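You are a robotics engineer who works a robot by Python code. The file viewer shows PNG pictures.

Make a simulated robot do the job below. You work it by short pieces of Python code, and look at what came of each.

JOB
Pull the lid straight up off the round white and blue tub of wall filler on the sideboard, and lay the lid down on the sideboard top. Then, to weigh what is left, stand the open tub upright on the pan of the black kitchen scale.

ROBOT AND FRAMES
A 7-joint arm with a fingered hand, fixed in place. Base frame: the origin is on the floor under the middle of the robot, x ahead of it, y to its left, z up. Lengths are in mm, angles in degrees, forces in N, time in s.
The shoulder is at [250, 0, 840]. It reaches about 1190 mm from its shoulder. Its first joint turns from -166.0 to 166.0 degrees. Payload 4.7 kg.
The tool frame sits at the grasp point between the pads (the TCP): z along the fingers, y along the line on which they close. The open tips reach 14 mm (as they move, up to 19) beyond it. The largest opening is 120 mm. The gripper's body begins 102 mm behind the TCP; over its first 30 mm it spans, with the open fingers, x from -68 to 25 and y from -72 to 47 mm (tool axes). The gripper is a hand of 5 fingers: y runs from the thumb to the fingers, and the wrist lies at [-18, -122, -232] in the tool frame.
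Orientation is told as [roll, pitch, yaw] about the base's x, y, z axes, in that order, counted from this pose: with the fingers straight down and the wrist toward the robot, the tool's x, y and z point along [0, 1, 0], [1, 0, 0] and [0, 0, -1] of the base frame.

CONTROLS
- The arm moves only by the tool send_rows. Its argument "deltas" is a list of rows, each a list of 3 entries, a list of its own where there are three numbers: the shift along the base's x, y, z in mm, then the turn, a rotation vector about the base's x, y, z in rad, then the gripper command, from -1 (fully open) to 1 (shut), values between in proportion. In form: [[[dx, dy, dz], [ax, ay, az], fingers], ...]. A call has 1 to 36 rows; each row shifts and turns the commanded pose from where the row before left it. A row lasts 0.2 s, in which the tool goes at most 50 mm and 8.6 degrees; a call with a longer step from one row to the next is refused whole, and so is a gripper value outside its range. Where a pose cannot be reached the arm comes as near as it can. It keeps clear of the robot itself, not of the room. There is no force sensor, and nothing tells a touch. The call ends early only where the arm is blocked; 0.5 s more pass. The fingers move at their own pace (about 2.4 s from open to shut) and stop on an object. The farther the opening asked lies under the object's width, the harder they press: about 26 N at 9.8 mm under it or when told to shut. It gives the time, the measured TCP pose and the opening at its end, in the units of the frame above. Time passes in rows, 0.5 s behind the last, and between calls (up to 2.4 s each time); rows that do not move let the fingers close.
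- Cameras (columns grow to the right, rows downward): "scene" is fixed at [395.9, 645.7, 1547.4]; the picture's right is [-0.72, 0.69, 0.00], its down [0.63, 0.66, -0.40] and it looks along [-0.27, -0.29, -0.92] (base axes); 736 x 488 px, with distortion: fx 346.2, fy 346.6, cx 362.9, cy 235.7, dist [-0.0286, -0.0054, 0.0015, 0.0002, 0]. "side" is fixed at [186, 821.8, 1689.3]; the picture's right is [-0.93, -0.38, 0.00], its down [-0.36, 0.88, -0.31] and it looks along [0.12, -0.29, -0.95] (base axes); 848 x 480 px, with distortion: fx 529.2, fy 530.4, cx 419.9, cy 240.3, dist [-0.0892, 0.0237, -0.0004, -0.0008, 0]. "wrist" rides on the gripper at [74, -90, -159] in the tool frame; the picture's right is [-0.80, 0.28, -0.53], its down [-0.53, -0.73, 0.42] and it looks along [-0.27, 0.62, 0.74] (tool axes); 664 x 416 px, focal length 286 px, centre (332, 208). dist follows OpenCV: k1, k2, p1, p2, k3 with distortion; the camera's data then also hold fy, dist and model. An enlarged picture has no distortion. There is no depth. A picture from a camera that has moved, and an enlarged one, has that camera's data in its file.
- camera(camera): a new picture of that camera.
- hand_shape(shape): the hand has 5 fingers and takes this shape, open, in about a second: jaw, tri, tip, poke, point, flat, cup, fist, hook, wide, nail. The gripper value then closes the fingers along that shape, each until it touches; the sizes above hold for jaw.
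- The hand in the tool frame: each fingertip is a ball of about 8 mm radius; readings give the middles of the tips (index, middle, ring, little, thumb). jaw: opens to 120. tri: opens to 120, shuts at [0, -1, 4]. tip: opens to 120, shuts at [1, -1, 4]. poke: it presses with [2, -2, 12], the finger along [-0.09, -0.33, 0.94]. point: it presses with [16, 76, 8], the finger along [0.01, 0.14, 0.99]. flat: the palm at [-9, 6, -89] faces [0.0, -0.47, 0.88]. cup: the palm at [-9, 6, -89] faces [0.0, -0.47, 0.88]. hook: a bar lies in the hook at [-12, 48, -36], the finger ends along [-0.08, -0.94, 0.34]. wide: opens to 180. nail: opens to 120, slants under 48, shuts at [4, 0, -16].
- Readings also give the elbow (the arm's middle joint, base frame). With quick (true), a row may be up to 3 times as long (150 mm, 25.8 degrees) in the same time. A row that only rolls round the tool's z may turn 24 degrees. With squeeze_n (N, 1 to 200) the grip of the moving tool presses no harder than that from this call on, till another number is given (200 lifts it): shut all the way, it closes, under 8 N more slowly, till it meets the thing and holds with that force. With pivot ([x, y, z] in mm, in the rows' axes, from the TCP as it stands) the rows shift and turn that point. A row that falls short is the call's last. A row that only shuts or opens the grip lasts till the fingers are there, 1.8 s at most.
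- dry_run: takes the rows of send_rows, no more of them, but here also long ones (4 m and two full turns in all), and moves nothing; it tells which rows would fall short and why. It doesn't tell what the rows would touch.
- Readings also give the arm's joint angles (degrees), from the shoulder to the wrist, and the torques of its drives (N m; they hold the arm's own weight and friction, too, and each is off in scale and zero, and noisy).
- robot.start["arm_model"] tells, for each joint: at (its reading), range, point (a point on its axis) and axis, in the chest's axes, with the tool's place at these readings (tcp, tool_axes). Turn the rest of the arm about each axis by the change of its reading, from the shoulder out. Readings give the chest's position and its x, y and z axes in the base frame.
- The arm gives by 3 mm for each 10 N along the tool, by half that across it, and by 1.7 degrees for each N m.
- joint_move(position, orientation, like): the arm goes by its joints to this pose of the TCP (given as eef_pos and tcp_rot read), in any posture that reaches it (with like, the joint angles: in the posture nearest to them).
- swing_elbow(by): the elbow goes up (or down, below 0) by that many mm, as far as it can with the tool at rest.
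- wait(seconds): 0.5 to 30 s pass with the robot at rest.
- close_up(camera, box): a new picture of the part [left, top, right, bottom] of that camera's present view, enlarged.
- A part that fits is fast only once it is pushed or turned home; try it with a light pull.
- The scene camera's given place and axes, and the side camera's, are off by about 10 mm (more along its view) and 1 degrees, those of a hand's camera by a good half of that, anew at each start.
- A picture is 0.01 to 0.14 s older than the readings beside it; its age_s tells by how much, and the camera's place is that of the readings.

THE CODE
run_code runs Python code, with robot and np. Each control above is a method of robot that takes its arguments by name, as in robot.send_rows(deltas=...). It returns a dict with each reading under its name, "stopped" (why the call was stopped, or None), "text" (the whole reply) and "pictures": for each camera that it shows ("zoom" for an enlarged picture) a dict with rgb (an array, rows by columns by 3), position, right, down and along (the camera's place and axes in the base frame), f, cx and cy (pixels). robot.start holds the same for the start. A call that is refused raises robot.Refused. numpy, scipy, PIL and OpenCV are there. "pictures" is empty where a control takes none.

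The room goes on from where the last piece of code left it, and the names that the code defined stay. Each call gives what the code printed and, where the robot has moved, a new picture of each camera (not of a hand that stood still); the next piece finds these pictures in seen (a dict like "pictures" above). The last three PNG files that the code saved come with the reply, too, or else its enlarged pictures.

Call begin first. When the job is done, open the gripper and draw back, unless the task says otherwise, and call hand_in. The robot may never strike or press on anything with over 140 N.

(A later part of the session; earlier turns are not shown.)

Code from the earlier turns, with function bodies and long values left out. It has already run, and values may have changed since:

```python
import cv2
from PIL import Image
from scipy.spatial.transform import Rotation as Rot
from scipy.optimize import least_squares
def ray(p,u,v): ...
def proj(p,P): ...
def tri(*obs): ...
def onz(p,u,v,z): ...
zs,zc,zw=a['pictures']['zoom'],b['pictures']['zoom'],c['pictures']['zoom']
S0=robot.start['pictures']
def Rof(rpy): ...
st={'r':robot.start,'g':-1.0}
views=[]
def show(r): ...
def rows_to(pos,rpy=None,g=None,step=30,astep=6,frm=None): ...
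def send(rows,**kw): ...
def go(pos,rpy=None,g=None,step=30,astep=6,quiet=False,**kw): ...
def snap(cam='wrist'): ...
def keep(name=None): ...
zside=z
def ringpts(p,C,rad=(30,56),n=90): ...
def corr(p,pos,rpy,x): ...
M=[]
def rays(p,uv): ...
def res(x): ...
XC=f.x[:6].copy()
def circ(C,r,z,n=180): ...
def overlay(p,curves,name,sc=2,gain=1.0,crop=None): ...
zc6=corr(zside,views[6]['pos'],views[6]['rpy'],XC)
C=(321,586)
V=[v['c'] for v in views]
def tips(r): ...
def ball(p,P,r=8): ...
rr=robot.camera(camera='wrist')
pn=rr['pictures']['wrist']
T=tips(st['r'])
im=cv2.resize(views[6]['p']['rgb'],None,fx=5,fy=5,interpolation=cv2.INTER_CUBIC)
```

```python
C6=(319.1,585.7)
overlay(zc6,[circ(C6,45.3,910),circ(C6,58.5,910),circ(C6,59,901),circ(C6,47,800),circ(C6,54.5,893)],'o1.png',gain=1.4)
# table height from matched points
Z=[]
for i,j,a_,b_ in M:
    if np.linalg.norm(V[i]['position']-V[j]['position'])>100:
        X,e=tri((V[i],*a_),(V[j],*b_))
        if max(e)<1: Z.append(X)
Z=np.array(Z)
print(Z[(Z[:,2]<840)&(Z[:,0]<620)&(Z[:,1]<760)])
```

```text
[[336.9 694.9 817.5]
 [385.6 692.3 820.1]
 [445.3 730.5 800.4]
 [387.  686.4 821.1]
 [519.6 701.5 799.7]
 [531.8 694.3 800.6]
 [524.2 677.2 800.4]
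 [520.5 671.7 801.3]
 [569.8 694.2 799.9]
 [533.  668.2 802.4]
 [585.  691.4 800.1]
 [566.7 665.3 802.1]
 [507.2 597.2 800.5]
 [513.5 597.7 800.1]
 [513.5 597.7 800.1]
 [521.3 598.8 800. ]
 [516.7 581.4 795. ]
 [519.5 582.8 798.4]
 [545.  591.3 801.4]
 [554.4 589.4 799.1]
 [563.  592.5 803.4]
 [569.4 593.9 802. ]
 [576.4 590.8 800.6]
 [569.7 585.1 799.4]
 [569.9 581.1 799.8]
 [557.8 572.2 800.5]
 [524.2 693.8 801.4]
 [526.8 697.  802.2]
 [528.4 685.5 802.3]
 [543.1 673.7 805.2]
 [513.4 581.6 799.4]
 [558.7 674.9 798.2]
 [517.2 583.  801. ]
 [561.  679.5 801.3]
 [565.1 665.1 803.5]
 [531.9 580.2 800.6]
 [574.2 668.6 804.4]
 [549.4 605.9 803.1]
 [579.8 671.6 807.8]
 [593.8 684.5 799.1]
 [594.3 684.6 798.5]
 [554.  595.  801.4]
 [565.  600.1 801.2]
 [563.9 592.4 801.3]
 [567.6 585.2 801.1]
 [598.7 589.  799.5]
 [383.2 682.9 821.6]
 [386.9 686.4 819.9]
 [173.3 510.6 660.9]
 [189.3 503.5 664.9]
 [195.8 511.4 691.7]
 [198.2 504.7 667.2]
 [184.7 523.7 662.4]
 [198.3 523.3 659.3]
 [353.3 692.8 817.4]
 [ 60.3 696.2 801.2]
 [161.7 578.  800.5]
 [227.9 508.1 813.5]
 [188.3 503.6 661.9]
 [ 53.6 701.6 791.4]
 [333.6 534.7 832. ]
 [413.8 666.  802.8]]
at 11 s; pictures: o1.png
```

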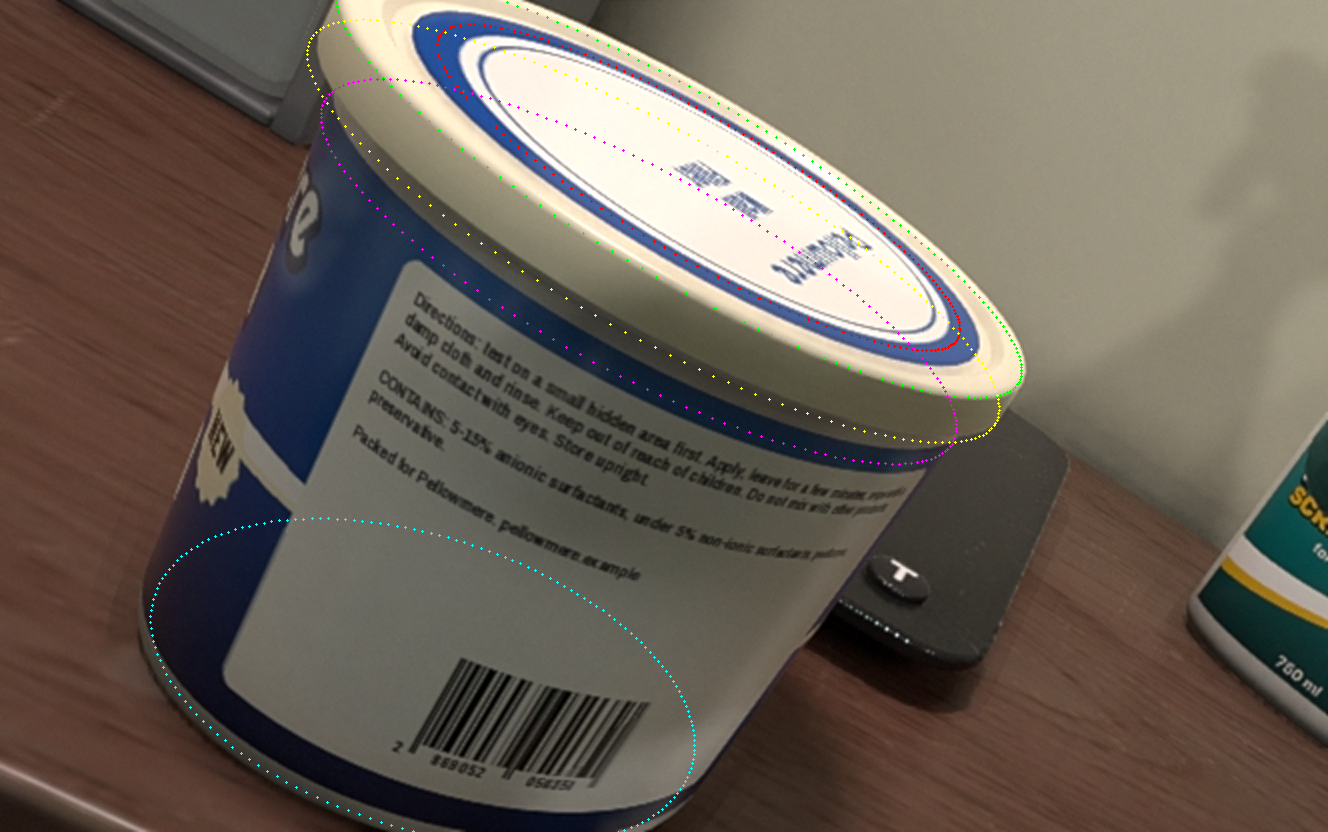

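```python
def ortho(p,z,x0=-260,x1=1160,y0=480,y1=980,s=1.0):
    xs=np.arange(x0,x1,1/s);ys=np.arange(y1,y0,-1/s);X,Y=np.meshgrid(xs,ys)
    uv=proj(p,np.c_[X.ravel(),Y.ravel(),np.full(X.size,z)]).astype(np.float32)
    return cv2.remap(p['rgb'],uv[:,0].reshape(X.shape),uv[:,1].reshape(X.shape),cv2.INTER_CUBIC)
def corrF(p,x):
    q=dict(p);dR=Rot.from_rotvec(np.radians(x[3:6])).as_matrix();q['position']=np.array(p['position'])+x[:3]
    for k in('right','down','along'): q[k]=dR@np.array(p[k])
    return q
def calib(p,zoom,pts,zpts):
    ring=ringpts(zoom,onz(zoom,*zpts[0],910),rad=(33,58)) 
    def r_(x):
        q=corrF(p,x);qz=corrF(zoom,x);o=[(proj(q,P)[0]-u) for P,u in pts]
        d=rays(qz,ring);W=qz['position']+d*((910-qz['position'][2])/d[:,2])[:,None]
        o.append((np.hypot(W[:,0]-321,W[:,1]-586)-45.3)*0.3);o.append(x[:3]/10);o.append(x[3:]/1)
        return np.concatenate(o)
    f=least_squares(r_,np.zeros(6));print(len(ring),f.x.round(2),f.fun[:2*len(pts)].round(1));return f.x
dish=tri((V[3],116,172),(V[5],78,104));print(dish)
XS=calib(S0['side'],zs,[((384,685,821),(341.5,287.5)),((524.5,583.5,801),(294.5,209.5)),((537,680,801),(265,255)),((333,861,818),(323,401))],[(411,215)])
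XSc=calib(S0['scene'],zc,[((384,685,821),(378,393)),((524.5,583.5,801),(288,407)),((537,680,801),(316,453)),((333,861,818),(467,451))],[(353,226)])
def grid(im,x0=-260,y1=980,s=1.0,st_=100):
    im=im.copy()
    for x in range(-300,1300,st_):
        u=int((x-x0)*s);cv2.line(im,(u,0),(u,im.shape[0]),(255,255,0),1);cv2.putText(im,str(x),(u+2,12),0,0.4,(255,0,0))
    for y in range(400,1000,st_):
        v=int((y1-y)*s);cv2.line(im,(0,v),(im.shape[1],v),(255,255,0),1);cv2.putText(im,str(y),(2,v-2),0,0.4,(255,0,0))
    return im
Image.fromarray(grid(ortho(corrF(S0['side'],XS),800))).save('o1.png')
Image.fromarray(grid(ortho(corrF(S0['side'],XS),818,200,460,640,920,3),200,920,3,50)).save('o2.png')
```

```text
(array([108.8, 597.3, 823.3]), [0.9, 0.9])
90 [ 0.27 -2.72 -1.1  -0.1   0.09  0.08] [-1.2  0.3  0.7  0.6 -0.5  0.1  0.4 -0.8]
25 [ -9.46   5.27 -10.95   0.17  -0.51   0.33] [-0.1  1.5  0.3 -0.3 -0.   0.9 -0.9 -0.9]
at 11 s; pictures: o1.png, o2.png
```

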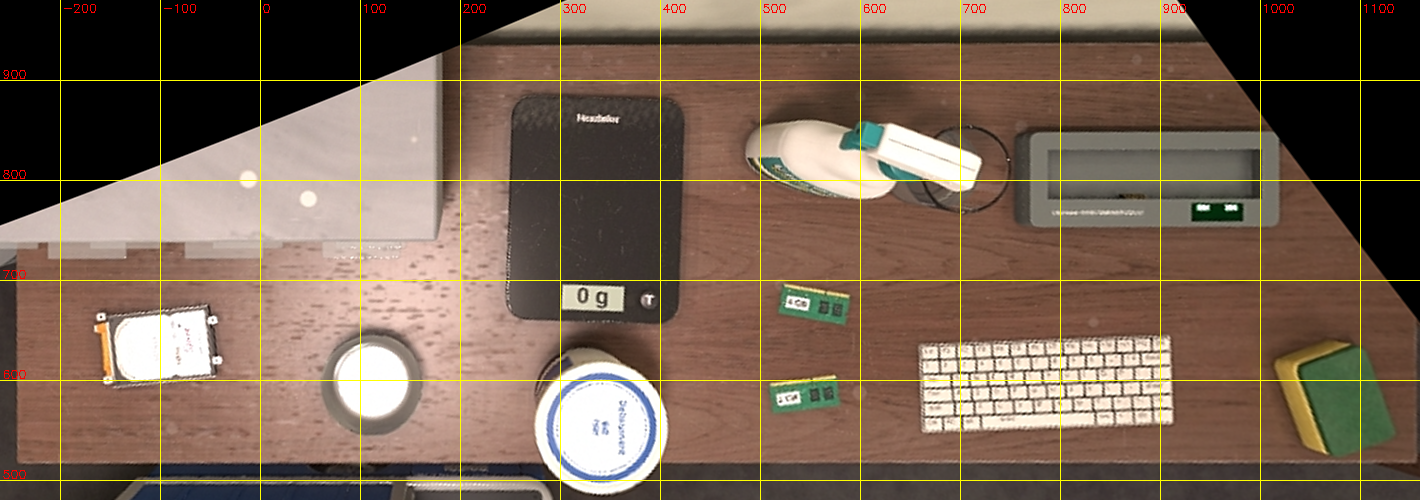

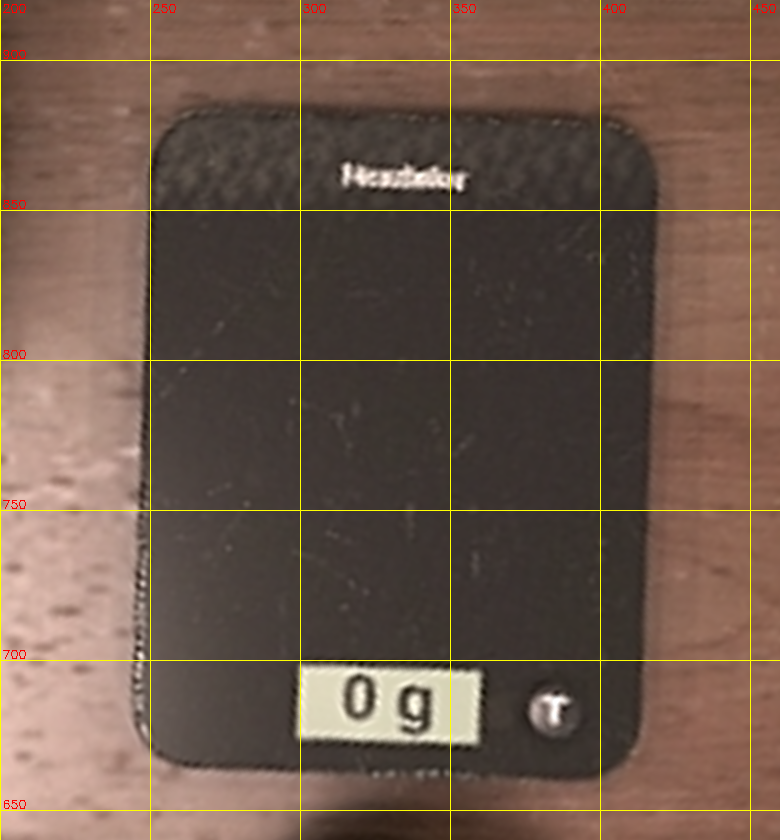

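```python
r=go([400,490,1010],[0,0,90])
r=go([316,586,1000],[0,0,90])
r=robot.hand_shape(shape='wide');st['r']=r;print(r['gripper_width'],r['fingertips'])
for g in (-0.6,-0.45,-0.3,-0.2,-0.6):
    r=send([[[0,0,0],[0,0,0],g]]*2);print(g,r['gripper_width'],r['fingertips'],r['eef_pos'],r['tcp_rot'])
```

```text
{'time': 12.5, 'stopped': None, 'eef_pos': [401.0, 489.5, 1010.5], 'tcp_rot': [-0.1, 0.0, 89.8], 'gripper_width': 119.9, 'joint angles': [-65.6, -12.8, 10.1, 109.0, 21.8, 41.4, -36.6], 'joint torques': [0.03, -13.9, -17.09, -17.13, 0.39, -1.11, -0.14], 'elbow': [241.8, -19.1, 1324.8]}
{'time': 14.1, 'stopped': None, 'eef_pos': [314.0, 586.5, 999.0], 'tcp_rot': [0.1, -0.1, 90.2], 'gripper_width': 119.9, 'joint angles': [-79.8, -4.6, 10.1, 102.0, 10.7, 36.5, -17.1], 'joint torques': [-0.32, -19.35, -18.74, -17.06, 0.26, -1.37, -0.24], 'elbow': [257.9, 42.7, 1322.4]}
178.3 [[6.8, 96.7, -18.1], [-13.2, 96.7, -18.5], [-33.2, 95.4, -19.4], [-53.9, 90.0, -41.3], [0.3, -99.0, -17.6]]
-0.6 144.9 [[7.3, 80.2, -3.9], [-12.5, 79.7, -2.8], [-33.6, 80.7, -6.2], [-51.4, 78.2, -30.4], [0.4, -80.7, -4.9]] [313.9, 586.6, 998.9] [0.2, -0.2, 90.2]
-0.45 131.3 [[7.3, 74.8, 0.7], [-13.2, 74.3, 1.5], [-33.4, 74.2, -2.9], [-51.2, 72.1, -24.8], [-0.1, -73.7, -0.8]] [314.0, 586.6, 998.9] [0.2, -0.2, 90.2]
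-0.3 118.8 [[7.1, 67.2, 3.9], [-12.6, 66.9, 5.1], [-31.4, 66.9, 0.2], [-50.7, 66.1, -22.0], [-0.2, -68.2, 3.6]] [314.0, 586.6, 998.9] [0.2, -0.2, 90.2]
-0.2 108.4 [[7.0, 62.9, 3.7], [-12.9, 62.8, 5.1], [-31.8, 63.9, 0.6], [-51.0, 62.0, -19.0], [-0.1, -62.9, 4.2]] [314.0, 586.6, 998.9] [0.2, -0.2, 90.2]
-0.6 143.8 [[7.4, 79.9, -2.3], [-13.1, 79.8, -2.7], [-33.2, 81.0, -7.3], [-50.0, 71.2, -24.9], [0.4, -80.8, -4.8]] [314.0, 586.7, 998.9] [0.2, -0.2, 90.2]
at 22 s; pictures: scene, wrist, side
```

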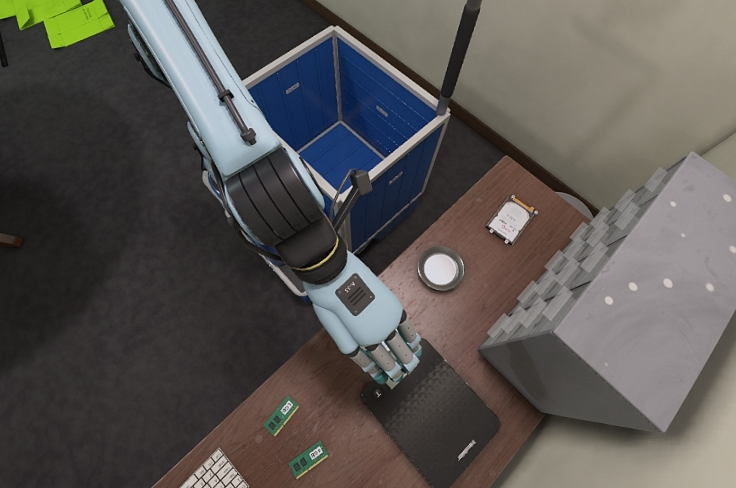

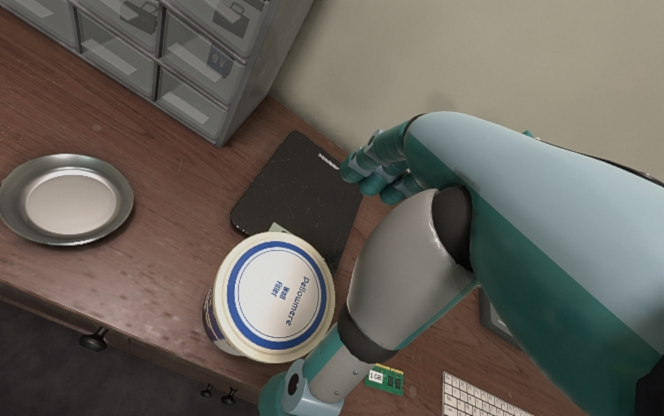

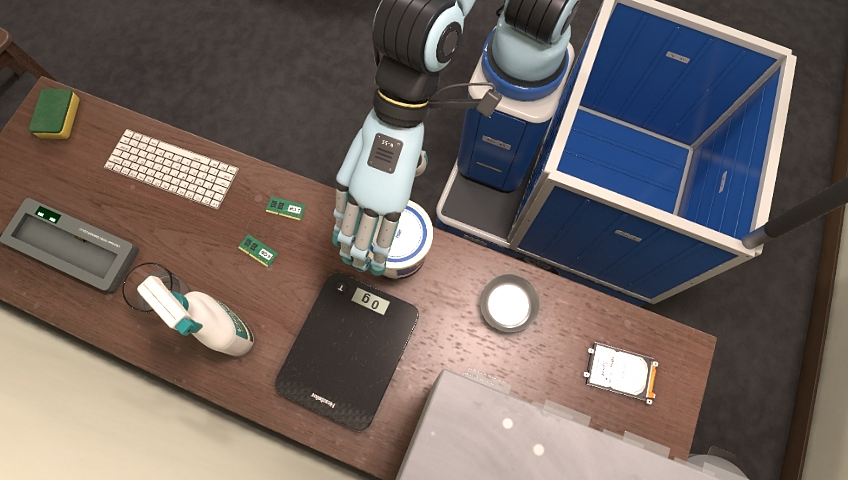

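```python
cmd=dict(p=np.array([315.0,586.6,999.5]),rpy=[0.2,-0.2,90.2])
def mv(pos=None,rpy=None,g=None,step=30,astep=6,quiet=False,d=None,**kw):
    if d is not None: pos=cmd['p']+np.array(d)
    if pos is None: pos=cmd['p']
    if rpy is None: rpy=cmd['rpy']
    r=send(rows_to(pos,rpy,g,step,astep,frm=(cmd['p'],cmd['rpy'])),**kw)
    cmd['p']=np.array(pos,float);cmd['rpy']=list(rpy)
    if not quiet: show(r);print('tips',tips(r).round(1).tolist())
    return r
def wr():
    return corr(snap(),st['r']['eef_pos'],st['r']['tcp_rot'],XC)
def wz(box):
    return corr(robot.close_up(camera='wrist',box=box)['pictures']['zoom'],st['r']['eef_pos'],st['r']['tcp_rot'],XC)
def lidfit(p,C,z):
    pts=ringpts(p,[C[0],C[1],z],rad=(35,55));d=rays(p,pts);W=p['position']+d*((z-p['position'][2])/d[:,2])[:,None]
    ff=least_squares(lambda x:np.hypot(W[:,0]-x[0],W[:,1]-x[1])-x[2],[C[0],C[1],45],loss='cauchy',f_scale=0.3)
    return ff.x.round(1),len(pts),np.median(abs(ff.fun)).round(2)
r=mv([316.5,586.3,930],[0,0,90],step=15)
p=wr();print(lidfit(p,C,910))
overlay(p,[circ(C,45.3,910),circ(C,58.5,910),circ(C,58.5,901),np.vstack([ball(p,t) for t in tips(r)])],'o1.png',sc=3,crop=[170,100,470,416])
```

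```text
{'time': 23.7, 'stopped': None, 'eef_pos': [316.1, 585.4, 930.0], 'tcp_rot': [-0.2, 0.1, 90.3], 'gripper_width': 143.7, 'joint angles': [-79.7, -4.4, 14.3, 106.2, 13.2, 28.2, -20.3], 'joint torques': [0.18, -19.81, -19.31, -16.26, 0.29, -1.29, -0.22], 'elbow': [261.7, 64.4, 1315.6]}
tips [[308.3, 665.3, 932.1], [328.8, 665.7, 932.2], [348.8, 666.6, 937.3], [366.8, 662.9, 959.0], [316.1, 504.6, 934.9]]
(array([321.6, 586.1,  45.8]), 63, np.float64(0.06))
at 24 s; pictures: scene, wrist, side, o1.png
```

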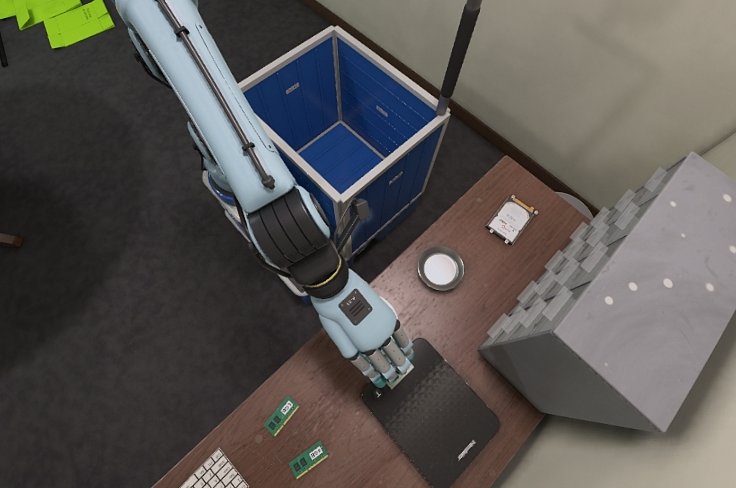

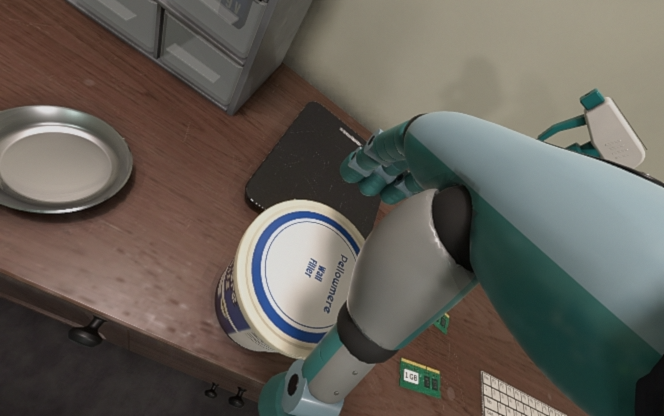

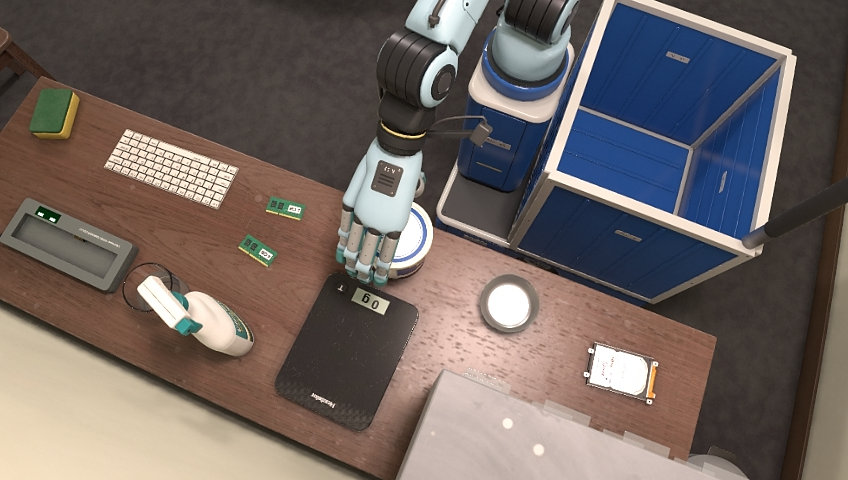

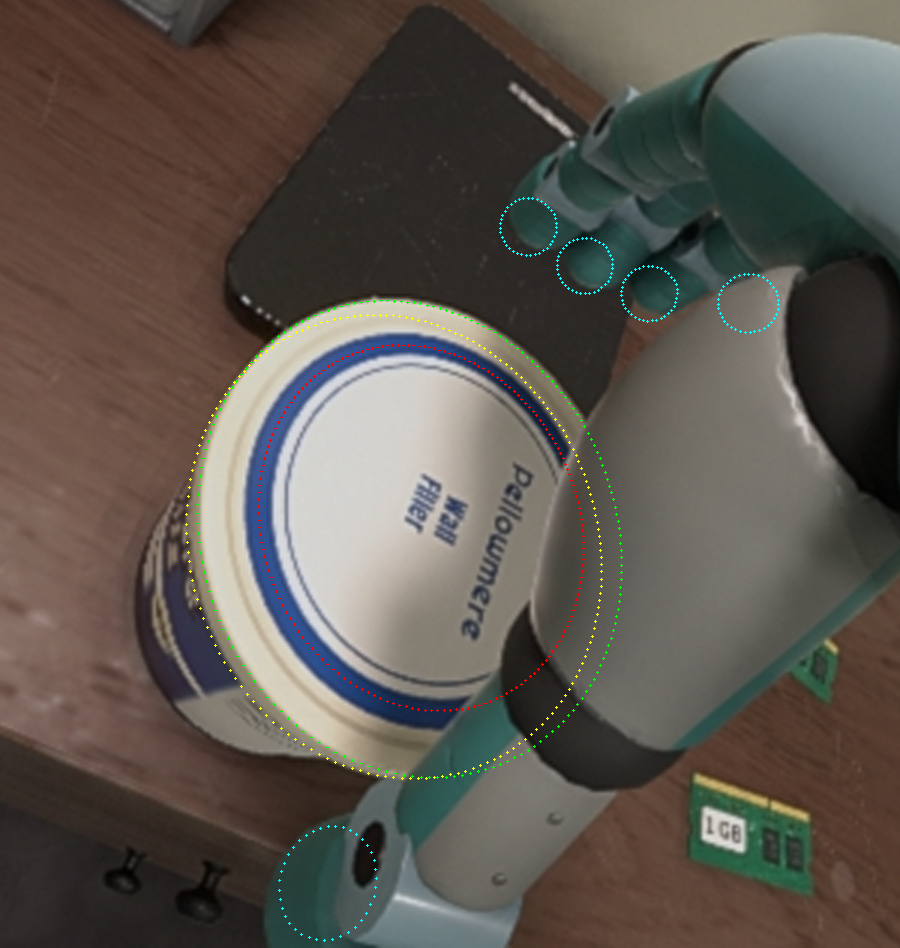

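```python
keep()
r=mv([316.5,586.3,908.5],step=8)
p=wr();print(lidfit(p,C,910));keep()
r=mv(g=-0.4);r=send([[[0,0,0],[0,0,0],-0.4]]*2)
print(r['gripper_width'],tips(r).round(1).tolist())
p=wr();print(lidfit(p,C,910))
overlay(p,[circ(C,45.3,910),circ(C,58.5,910),circ(C,58.5,901),np.vstack([ball(p,t) for t in tips(r)])],'o1.png',sc=3,crop=[170,100,470,416])
z=robot.close_up(camera='side',box=[330,200,450,300])['pictures']['zoom']
Image.fromarray(z['rgb']).save('o2.png')
```

```text
{'time': 24.8, 'stopped': None, 'eef_pos': [316.1, 586.5, 909.6], 'tcp_rot': [-0.2, 0.4, 90.3], 'gripper_width': 143.7, 'joint angles': [-79.7, -4.0, 15.6, 107.2, 14.2, 25.7, -21.5], 'joint torques': [0.38, -21.0, -19.46, -16.01, 0.23, -1.46, -0.24], 'elbow': [262.6, 70.4, 1312.6]}
tips [[308.3, 666.4, 911.3], [328.8, 666.8, 911.4], [348.8, 667.7, 916.5], [366.8, 664.2, 938.2], [316.1, 505.7, 915.0]]
(array([322.6, 585.5,  45.5]), 58, np.float64(0.04))
{'time': 26.3, 'stopped': None, 'eef_pos': [317.1, 585.8, 910.2], 'tcp_rot': [-0.2, 0.4, 90.3], 'gripper_width': 122.2, 'joint angles': [-79.7, -4.1, 15.6, 107.2, 14.2, 25.7, -21.4], 'joint torques': [0.18, -19.89, -19.78, -16.81, 0.17, -1.72, -0.12], 'elbow': [263.6, 71.7, 1313.1]}
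tips [[310.3, 651.5, 905.3], [329.5, 654.6, 907.1], [349.3, 658.4, 910.6], [366.5, 652.9, 932.0], [317.0, 520.0, 908.4]]
126.7 [[308.4, 657.0, 907.1], [328.1, 656.7, 905.8], [347.9, 658.1, 911.2], [366.4, 655.1, 932.8], [316.0, 512.9, 908.6]]
(array([322.7, 587.1,  45.6]), 55, np.float64(0.06))
at 27 s; pictures: scene, wrist, side, o1.png, o2.png
```

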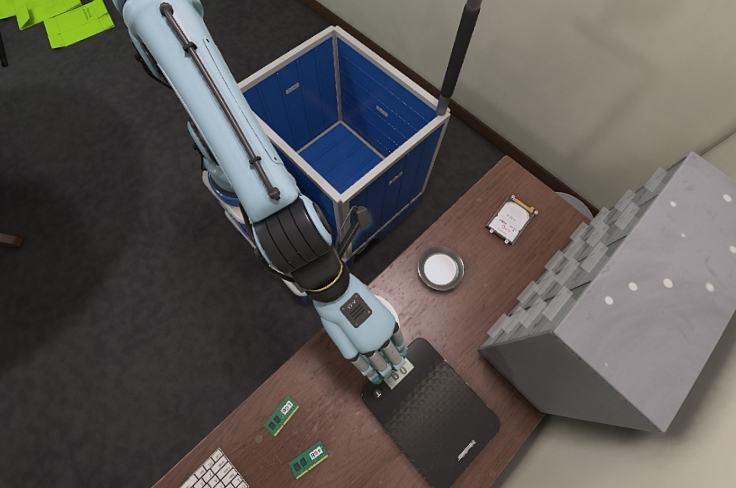

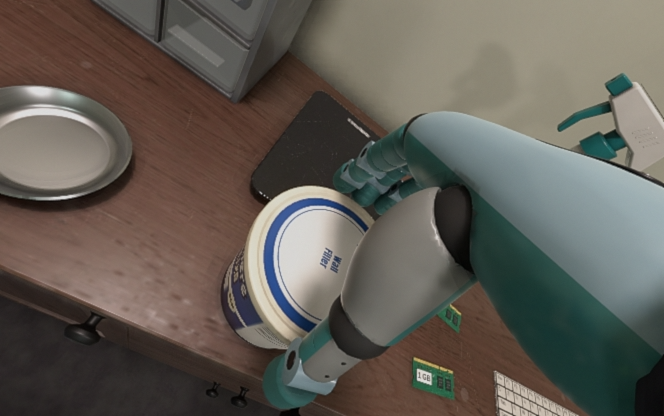

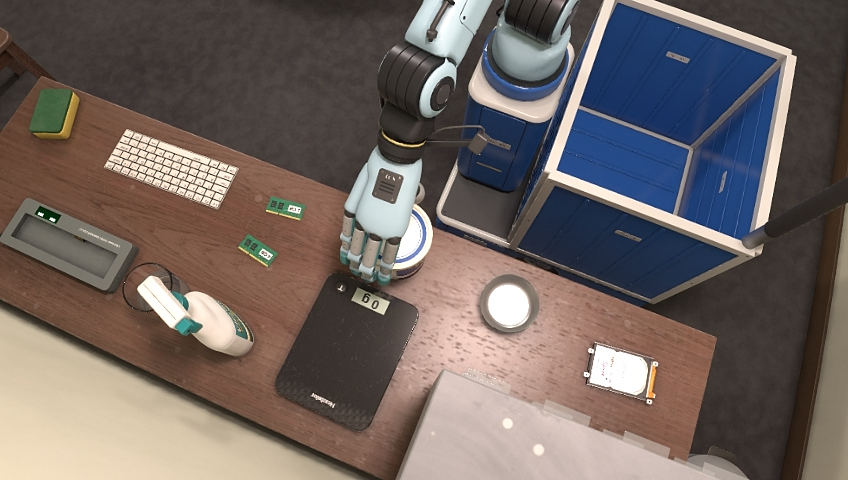

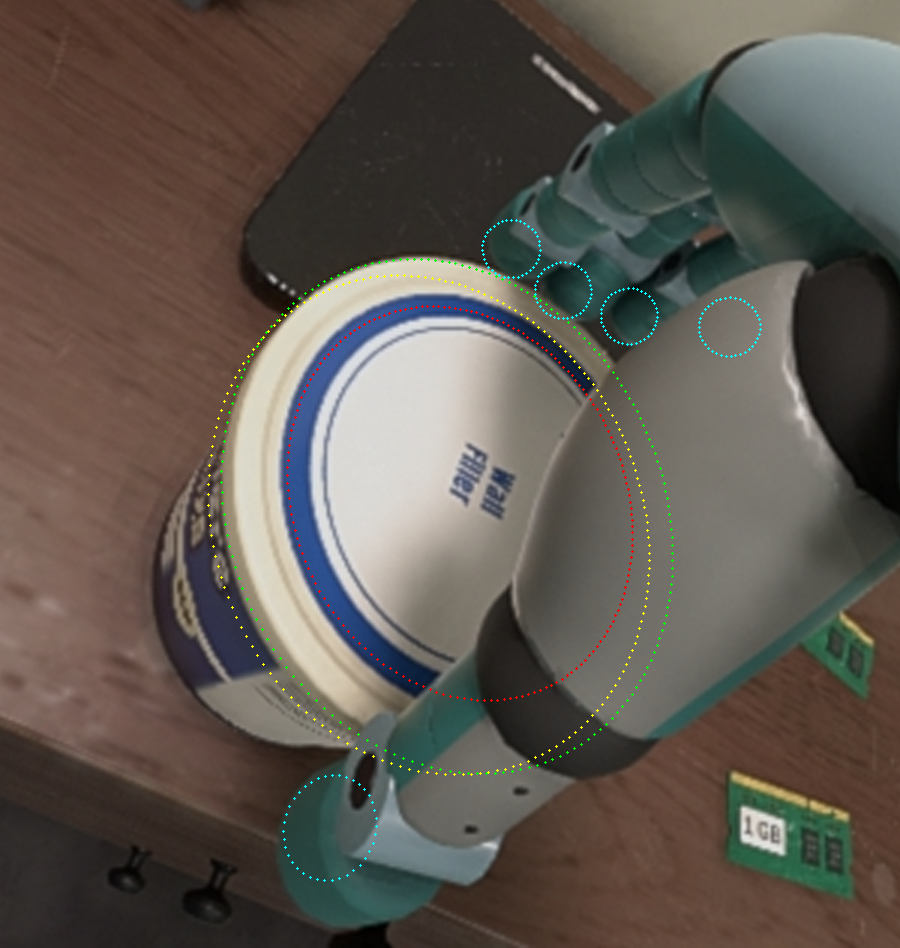

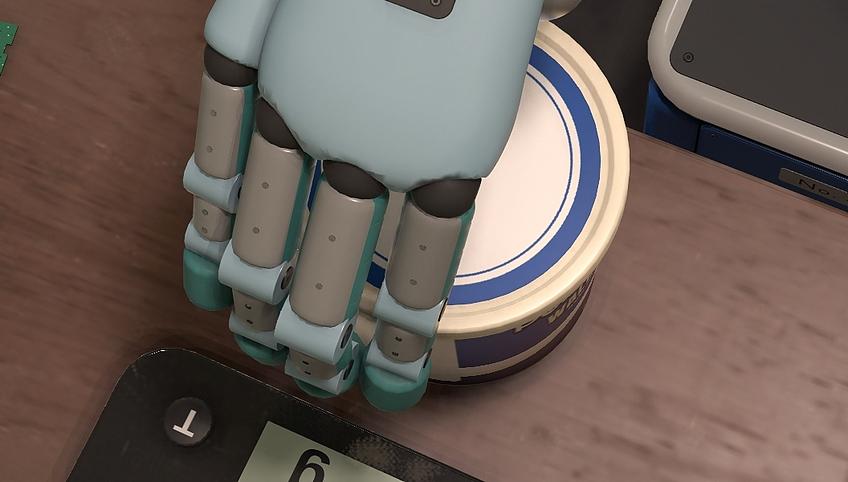

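```python
r=mv(d=[0.7,0.5,-2.0],step=8)
r=send([[[0,0,0],[0,0,0],-0.3]]+[[[0,0,0],[0,0,0],1]]*4,squeeze_n=18)
show(r);print(r['fingertips'],tips(r).round(1).tolist());print(r['text'])
p=wr();print(lidfit(p,C,910))
z=robot.close_up(camera='side',box=[330,200,450,300])['pictures']['zoom']
Image.fromarray(z['rgb']).save('o2.png')
```

```text
{'time': 27.6, 'stopped': None, 'eef_pos': [316.8, 587.3, 906.4], 'tcp_rot': [-0.2, 0.3, 90.3], 'gripper_width': 126.8, 'joint angles': [-79.7, -4.0, 15.8, 107.3, 14.4, 25.4, -21.7], 'joint torques': [0.13, -20.51, -19.43, -16.04, 0.23, -1.35, -0.23], 'elbow': [266.6, 71.7, 1312.6]}
tips [[309.1, 658.7, 903.9], [328.8, 658.4, 902.6], [348.6, 659.8, 908.0], [367.1, 656.8, 929.6], [316.7, 514.6, 905.4]]
{'time': 29.3, 'stopped': None, 'eef_pos': [316.4, 586.9, 906.8], 'tcp_rot': [-0.2, 0.6, 90.3], 'gripper_width': 112.2, 'joint angles': [-79.8, -3.9, 15.6, 107.2, 13.9, 25.8, -21.1], 'joint torques': [0.87, -19.32, -19.43, -16.54, -0.12, -1.58, -0.3], 'elbow': [265.0, 71.9, 1313.5]}
[[7.2, 63.7, 5.6], [-13.1, 64.0, 5.5], [-32.8, 59.1, -0.1], [-50.5, 57.2, -16.7], [2.1, -65.6, 3.1]] [[308.9, 650.5, 900.5], [329.2, 650.9, 900.7], [348.9, 646.2, 906.4], [366.5, 644.5, 923.1], [314.7, 521.3, 904.4]]
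time: 29.3
eef_pos: [316.4, 586.9, 906.8]
tcp_rot: [-0.2, 0.6, 90.3]
gripper_width: 112.2
shape: wide
fingertips: [[7.2, 63.7, 5.6], [-13.1, 64.0, 5.5], [-32.8, 59.1, -0.1], [-50.5, 57.2, -16.7], [2.1, -65.6, 3.1]]
joint angles: [-79.8, -3.9, 15.6, 107.2, 13.9, 25.8, -21.1]
joint torques: [0.87, -19.32, -19.43, -16.54, -0.12, -1.58, -0.3]
elbow: [265.0, 71.9, 1313.5]
joints allow a turn about the tool's z of: [0.0, -160.0]
chest position: [249.6, -0.5, 840.2]
chest axes: [[1.0, 0.0001, 0.0], [-0.0001, 1.0, -0.0001], [0.0, 0.0001, 1.0]]
(array([321.7, 587.5,  45.7]), 52, np.float64(0.06))
at 29 s; pictures: scene, wrist, side, o2.png
```

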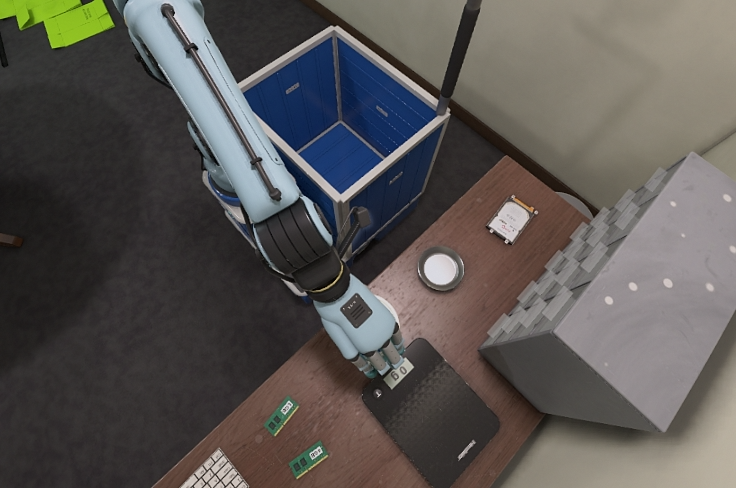

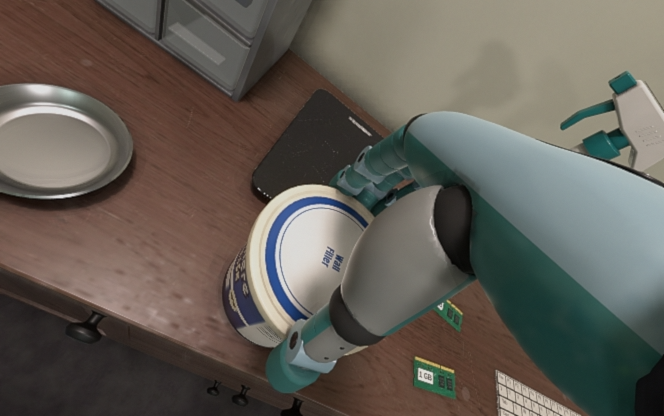

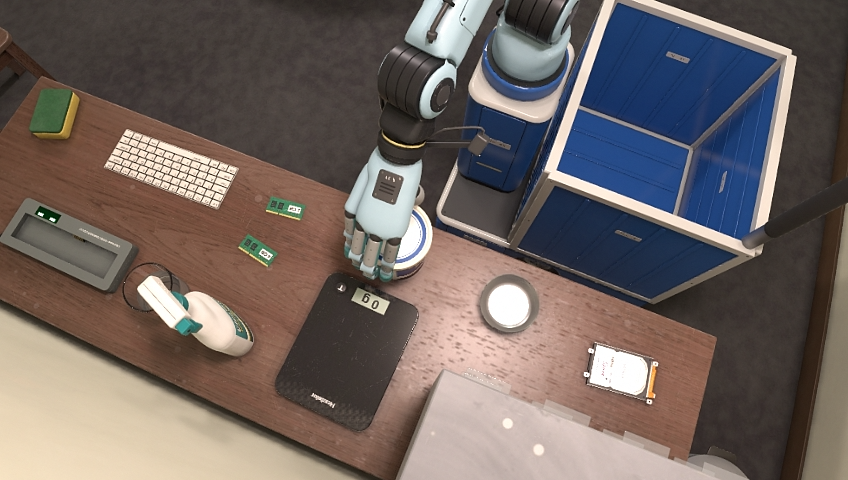

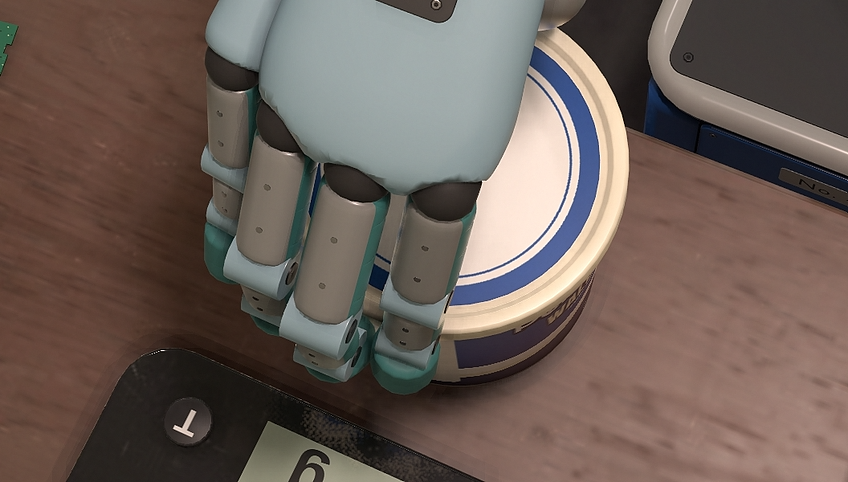

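```python
zb=z
for i in range(2):
    r=mv(d=[0,0,7],step=1.5,g=1)
    print(r['fingertips'])
z=robot.close_up(camera='side',box=[330,200,450,300])['pictures']['zoom']
Image.fromarray(z['rgb']).save('o2.png')
zz=wz([190,170,400,400]);Image.fromarray(zz['rgb']).save('o1.png')
```

```text
{'time': 30.7, 'stopped': None, 'eef_pos': [316.4, 587.2, 911.6], 'tcp_rot': [-0.3, 0.3, 90.2], 'gripper_width': 112.8, 'joint angles': [-79.7, -4.1, 15.5, 107.1, 14.1, 25.8, -21.3], 'joint torques': [0.65, -24.82, -23.45, -20.04, 0.45, -2.17, -0.18], 'elbow': [261.2, 72.2, 1312.8]}
tips [[308.7, 649.8, 906.6], [329.3, 651.2, 905.8], [349.3, 645.5, 910.3], [366.6, 644.7, 928.3], [316.9, 522.5, 907.5]]
[[7.5, 62.7, 4.6], [-13.1, 64.0, 5.5], [-33.1, 58.2, 1.2], [-50.5, 57.2, -16.7], [-0.3, -64.7, 4.4]]
{'time': 32.3, 'stopped': None, 'eef_pos': [317.5, 588.1, 925.6], 'tcp_rot': [-0.4, 0.0, 90.3], 'gripper_width': 96.1, 'joint angles': [-79.8, -4.3, 14.7, 106.3, 13.2, 27.2, -20.3], 'joint torques': [0.33, -17.3, -16.55, -13.01, -0.2, -0.65, -0.27], 'elbow': [262.4, 69.0, 1317.0]}
tips [[310.6, 639.9, 920.4], [330.0, 644.0, 920.4], [350.9, 641.6, 924.5], [367.5, 643.8, 943.0], [316.9, 546.9, 919.4]]
[[6.7, 51.8, 5.2], [-12.8, 55.8, 5.3], [-33.7, 53.3, 1.3], [-50.4, 55.4, -17.0], [0.9, -41.2, 6.2]]
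at 32 s; pictures: scene, wrist, side, o2.png, o1.png
```

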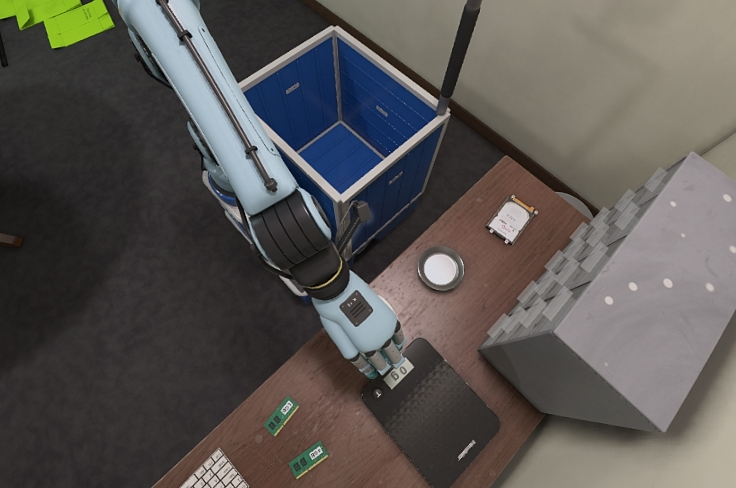

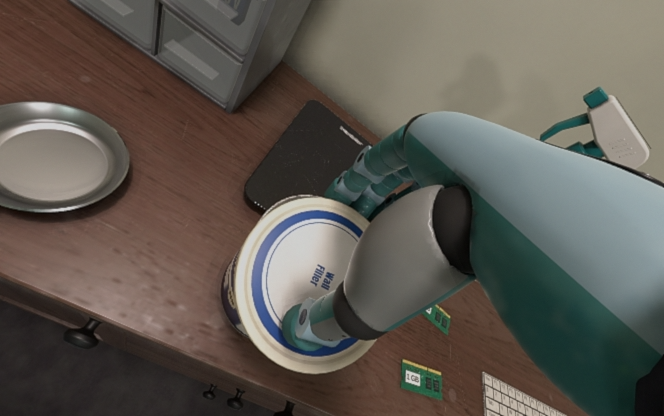

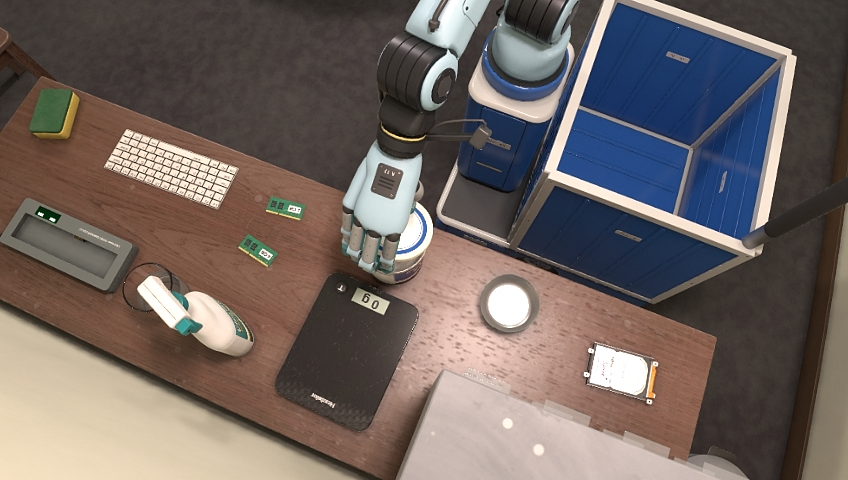

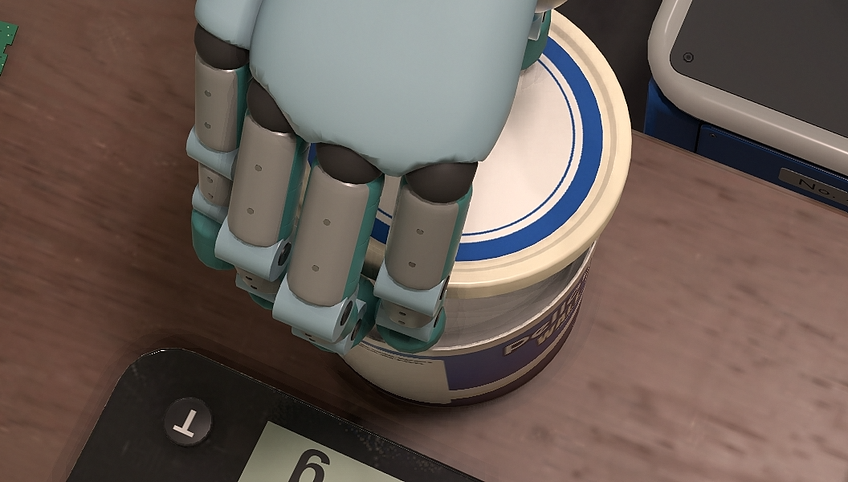

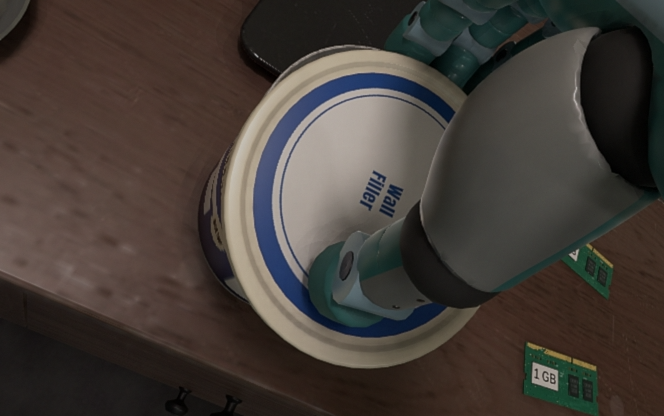

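```python
rr=robot.close_up(camera='side',box=[345,195,445,295]);zs2=corrF(rr['pictures']['zoom'],XS)
pw=wz([200,180,400,390])
def fit3(ps,x0,R=45.4,n=3):
    x=np.array(x0,float)
    for it in range(n):
        pts=[]
        for p in ps:
            pts.append(ringpts(p,x[:3],rad=(32,58)))
        def r_(x):
            nrm=Rot.from_rotvec(np.radians([x[3],x[4],0])).apply([0,0,1]);o=[]
            for p,q in zip(ps,pts):
                d=rays(p,q);t=((x[:3]-p['position'])@nrm)/(d@nrm);W=p['position']+d*t[:,None]
                o.append(np.linalg.norm(W-x[:3],axis=1)-R)
            return np.concatenate(o)
        f=least_squares(r_,x,loss='cauchy',f_scale=0.3);x=f.x
    return x.round(1),[len(q) for q in pts],np.median(abs(f.fun)).round(2)
print(fit3([pw],[321,572,912,0,0]));print(fit3([pw,zs2],[321,572,912,0,0]))
overlay(zs2,[circ(C,54.5,907),circ(C,48.5,800),circ((321,596),54.5,907),circ((321,596),48.5,800)],'o1.png',gain=1.2)
overlay(pw,[circ(C,54.5,907),circ(C,48.5,800),circ((321,596),54.5,907),circ((321,596),48.5,800)],'o2.png',gain=1.5)
```

```text
(array([323.7, 578.1, 919.9,  12.5,  -1. ]), [64], np.float64(0.07))
(array([323.9, 579. , 918.7,  12.7,  -3.9]), [64, 40], np.float64(0.19))
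at 32 s; pictures: o1.png, o2.png
```

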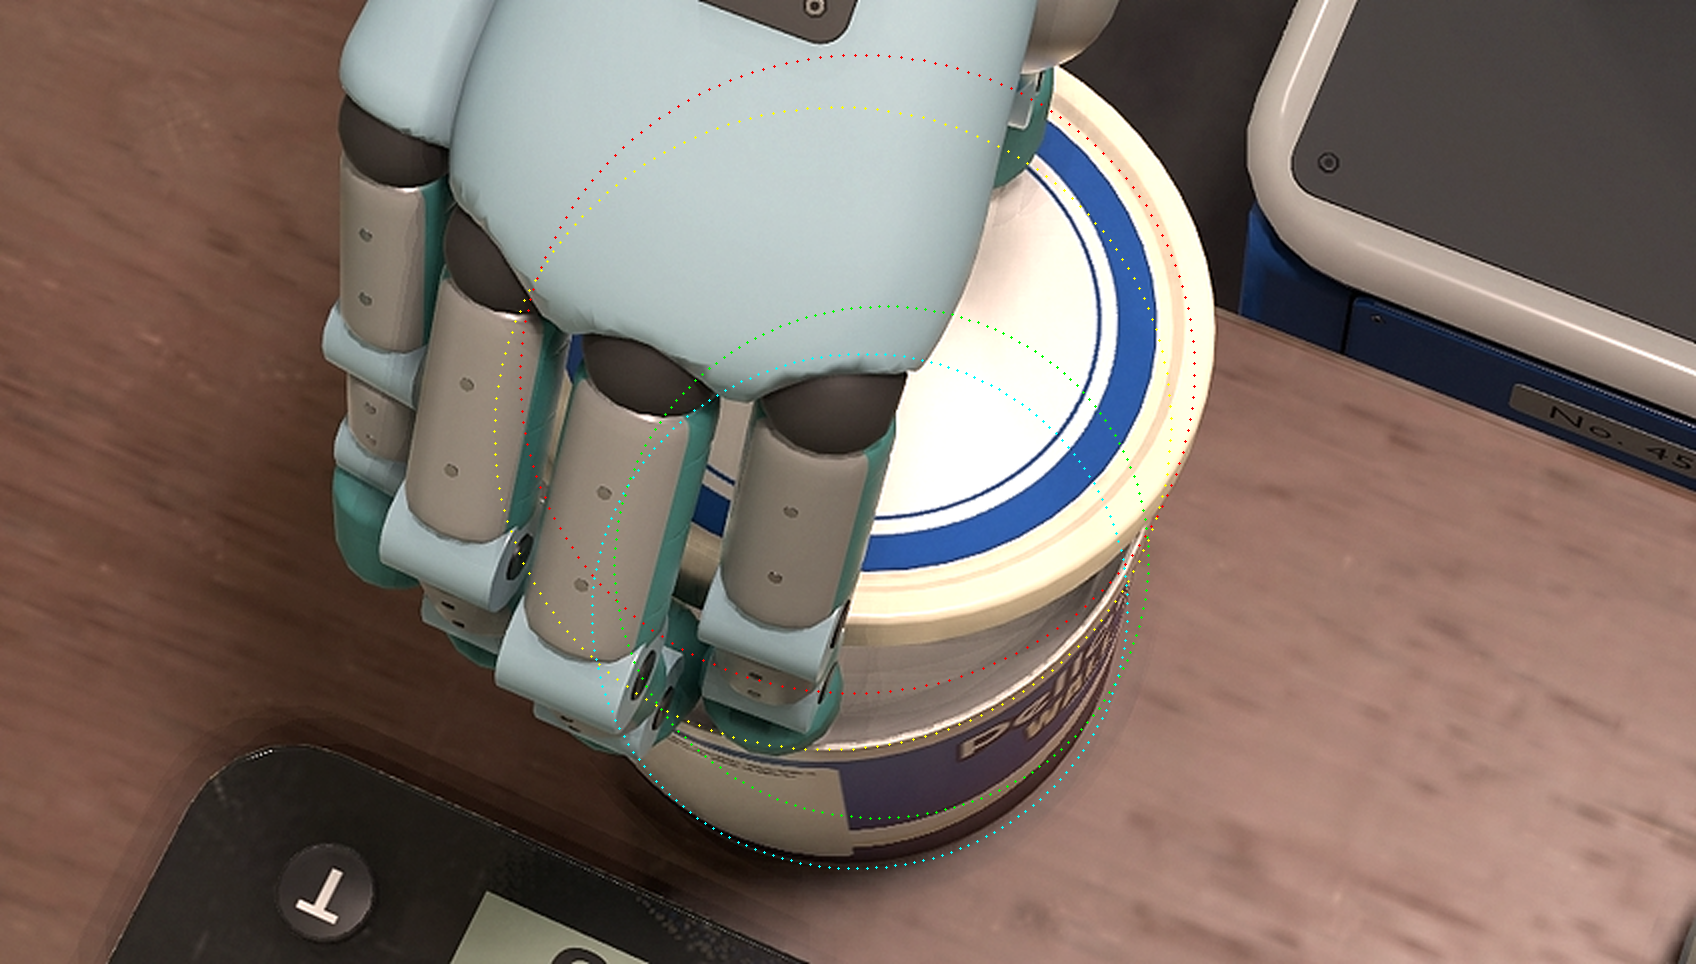

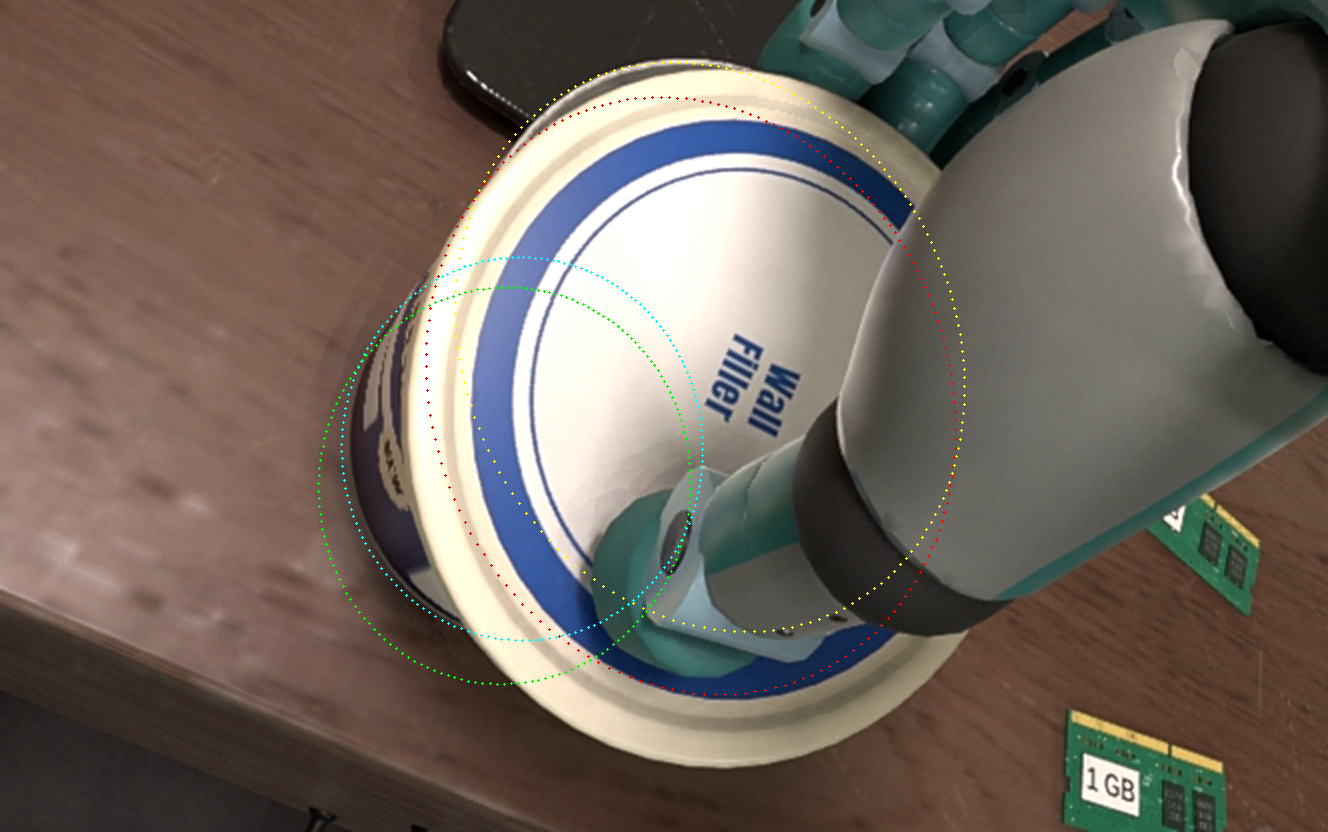

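```python
rows=[[[0,1.5,3],[0,0,0],0.0],[[0,2.5,3],[0,0,0],-0.05],[[0,2.5,1.5],[0,0,0],-0.1],[[0,1.5,0.5],[0,0,0],-0.15],[[0,0,0],[0,0,0],-0.15]]
r=send(rows,squeeze_n=5);cmd['p']=cmd['p']+np.sum([q[0] for q in rows],0)
show(r);print(cmd,r['fingertips'],tips(r).round(1).tolist())
rr=robot.close_up(camera='side',box=[345,195,445,295]);zs2=corrF(rr['pictures']['zoom'],XS)
pw=wz([200,180,400,390])
print(fit3([pw],[321,575,915,0,0]))
```

```text
{'time': 33.8, 'stopped': None, 'eef_pos': [317.0, 594.5, 929.3], 'tcp_rot': [-0.3, 0.0, 90.3], 'gripper_width': 103.8, 'joint angles': [-79.9, -3.5, 14.5, 105.3, 13.1, 27.7, -20.0], 'joint torques': [0.5, -20.67, -19.67, -16.17, 0.18, -1.41, -0.23], 'elbow': [261.5, 73.5, 1315.4]}
{'p': array([317.2, 594.8, 928.5]), 'rpy': [0, 0, 90]} [[6.9, 59.9, 4.7], [-12.9, 60.6, 4.5], [-33.1, 61.2, 1.1], [-49.8, 59.3, -17.3], [-0.7, -60.7, 4.3]] [[309.8, 654.4, 924.6], [329.6, 655.2, 924.9], [349.8, 655.9, 928.4], [366.4, 654.1, 946.9], [318.0, 533.8, 925.0]]
(array([3.242e+02, 5.685e+02, 9.162e+02, 6.100e+00, 7.000e-01]), [50], np.float64(0.05))
at 34 s; pictures: scene, wrist, side, 061_zoom.png, 062_zoom.png
```

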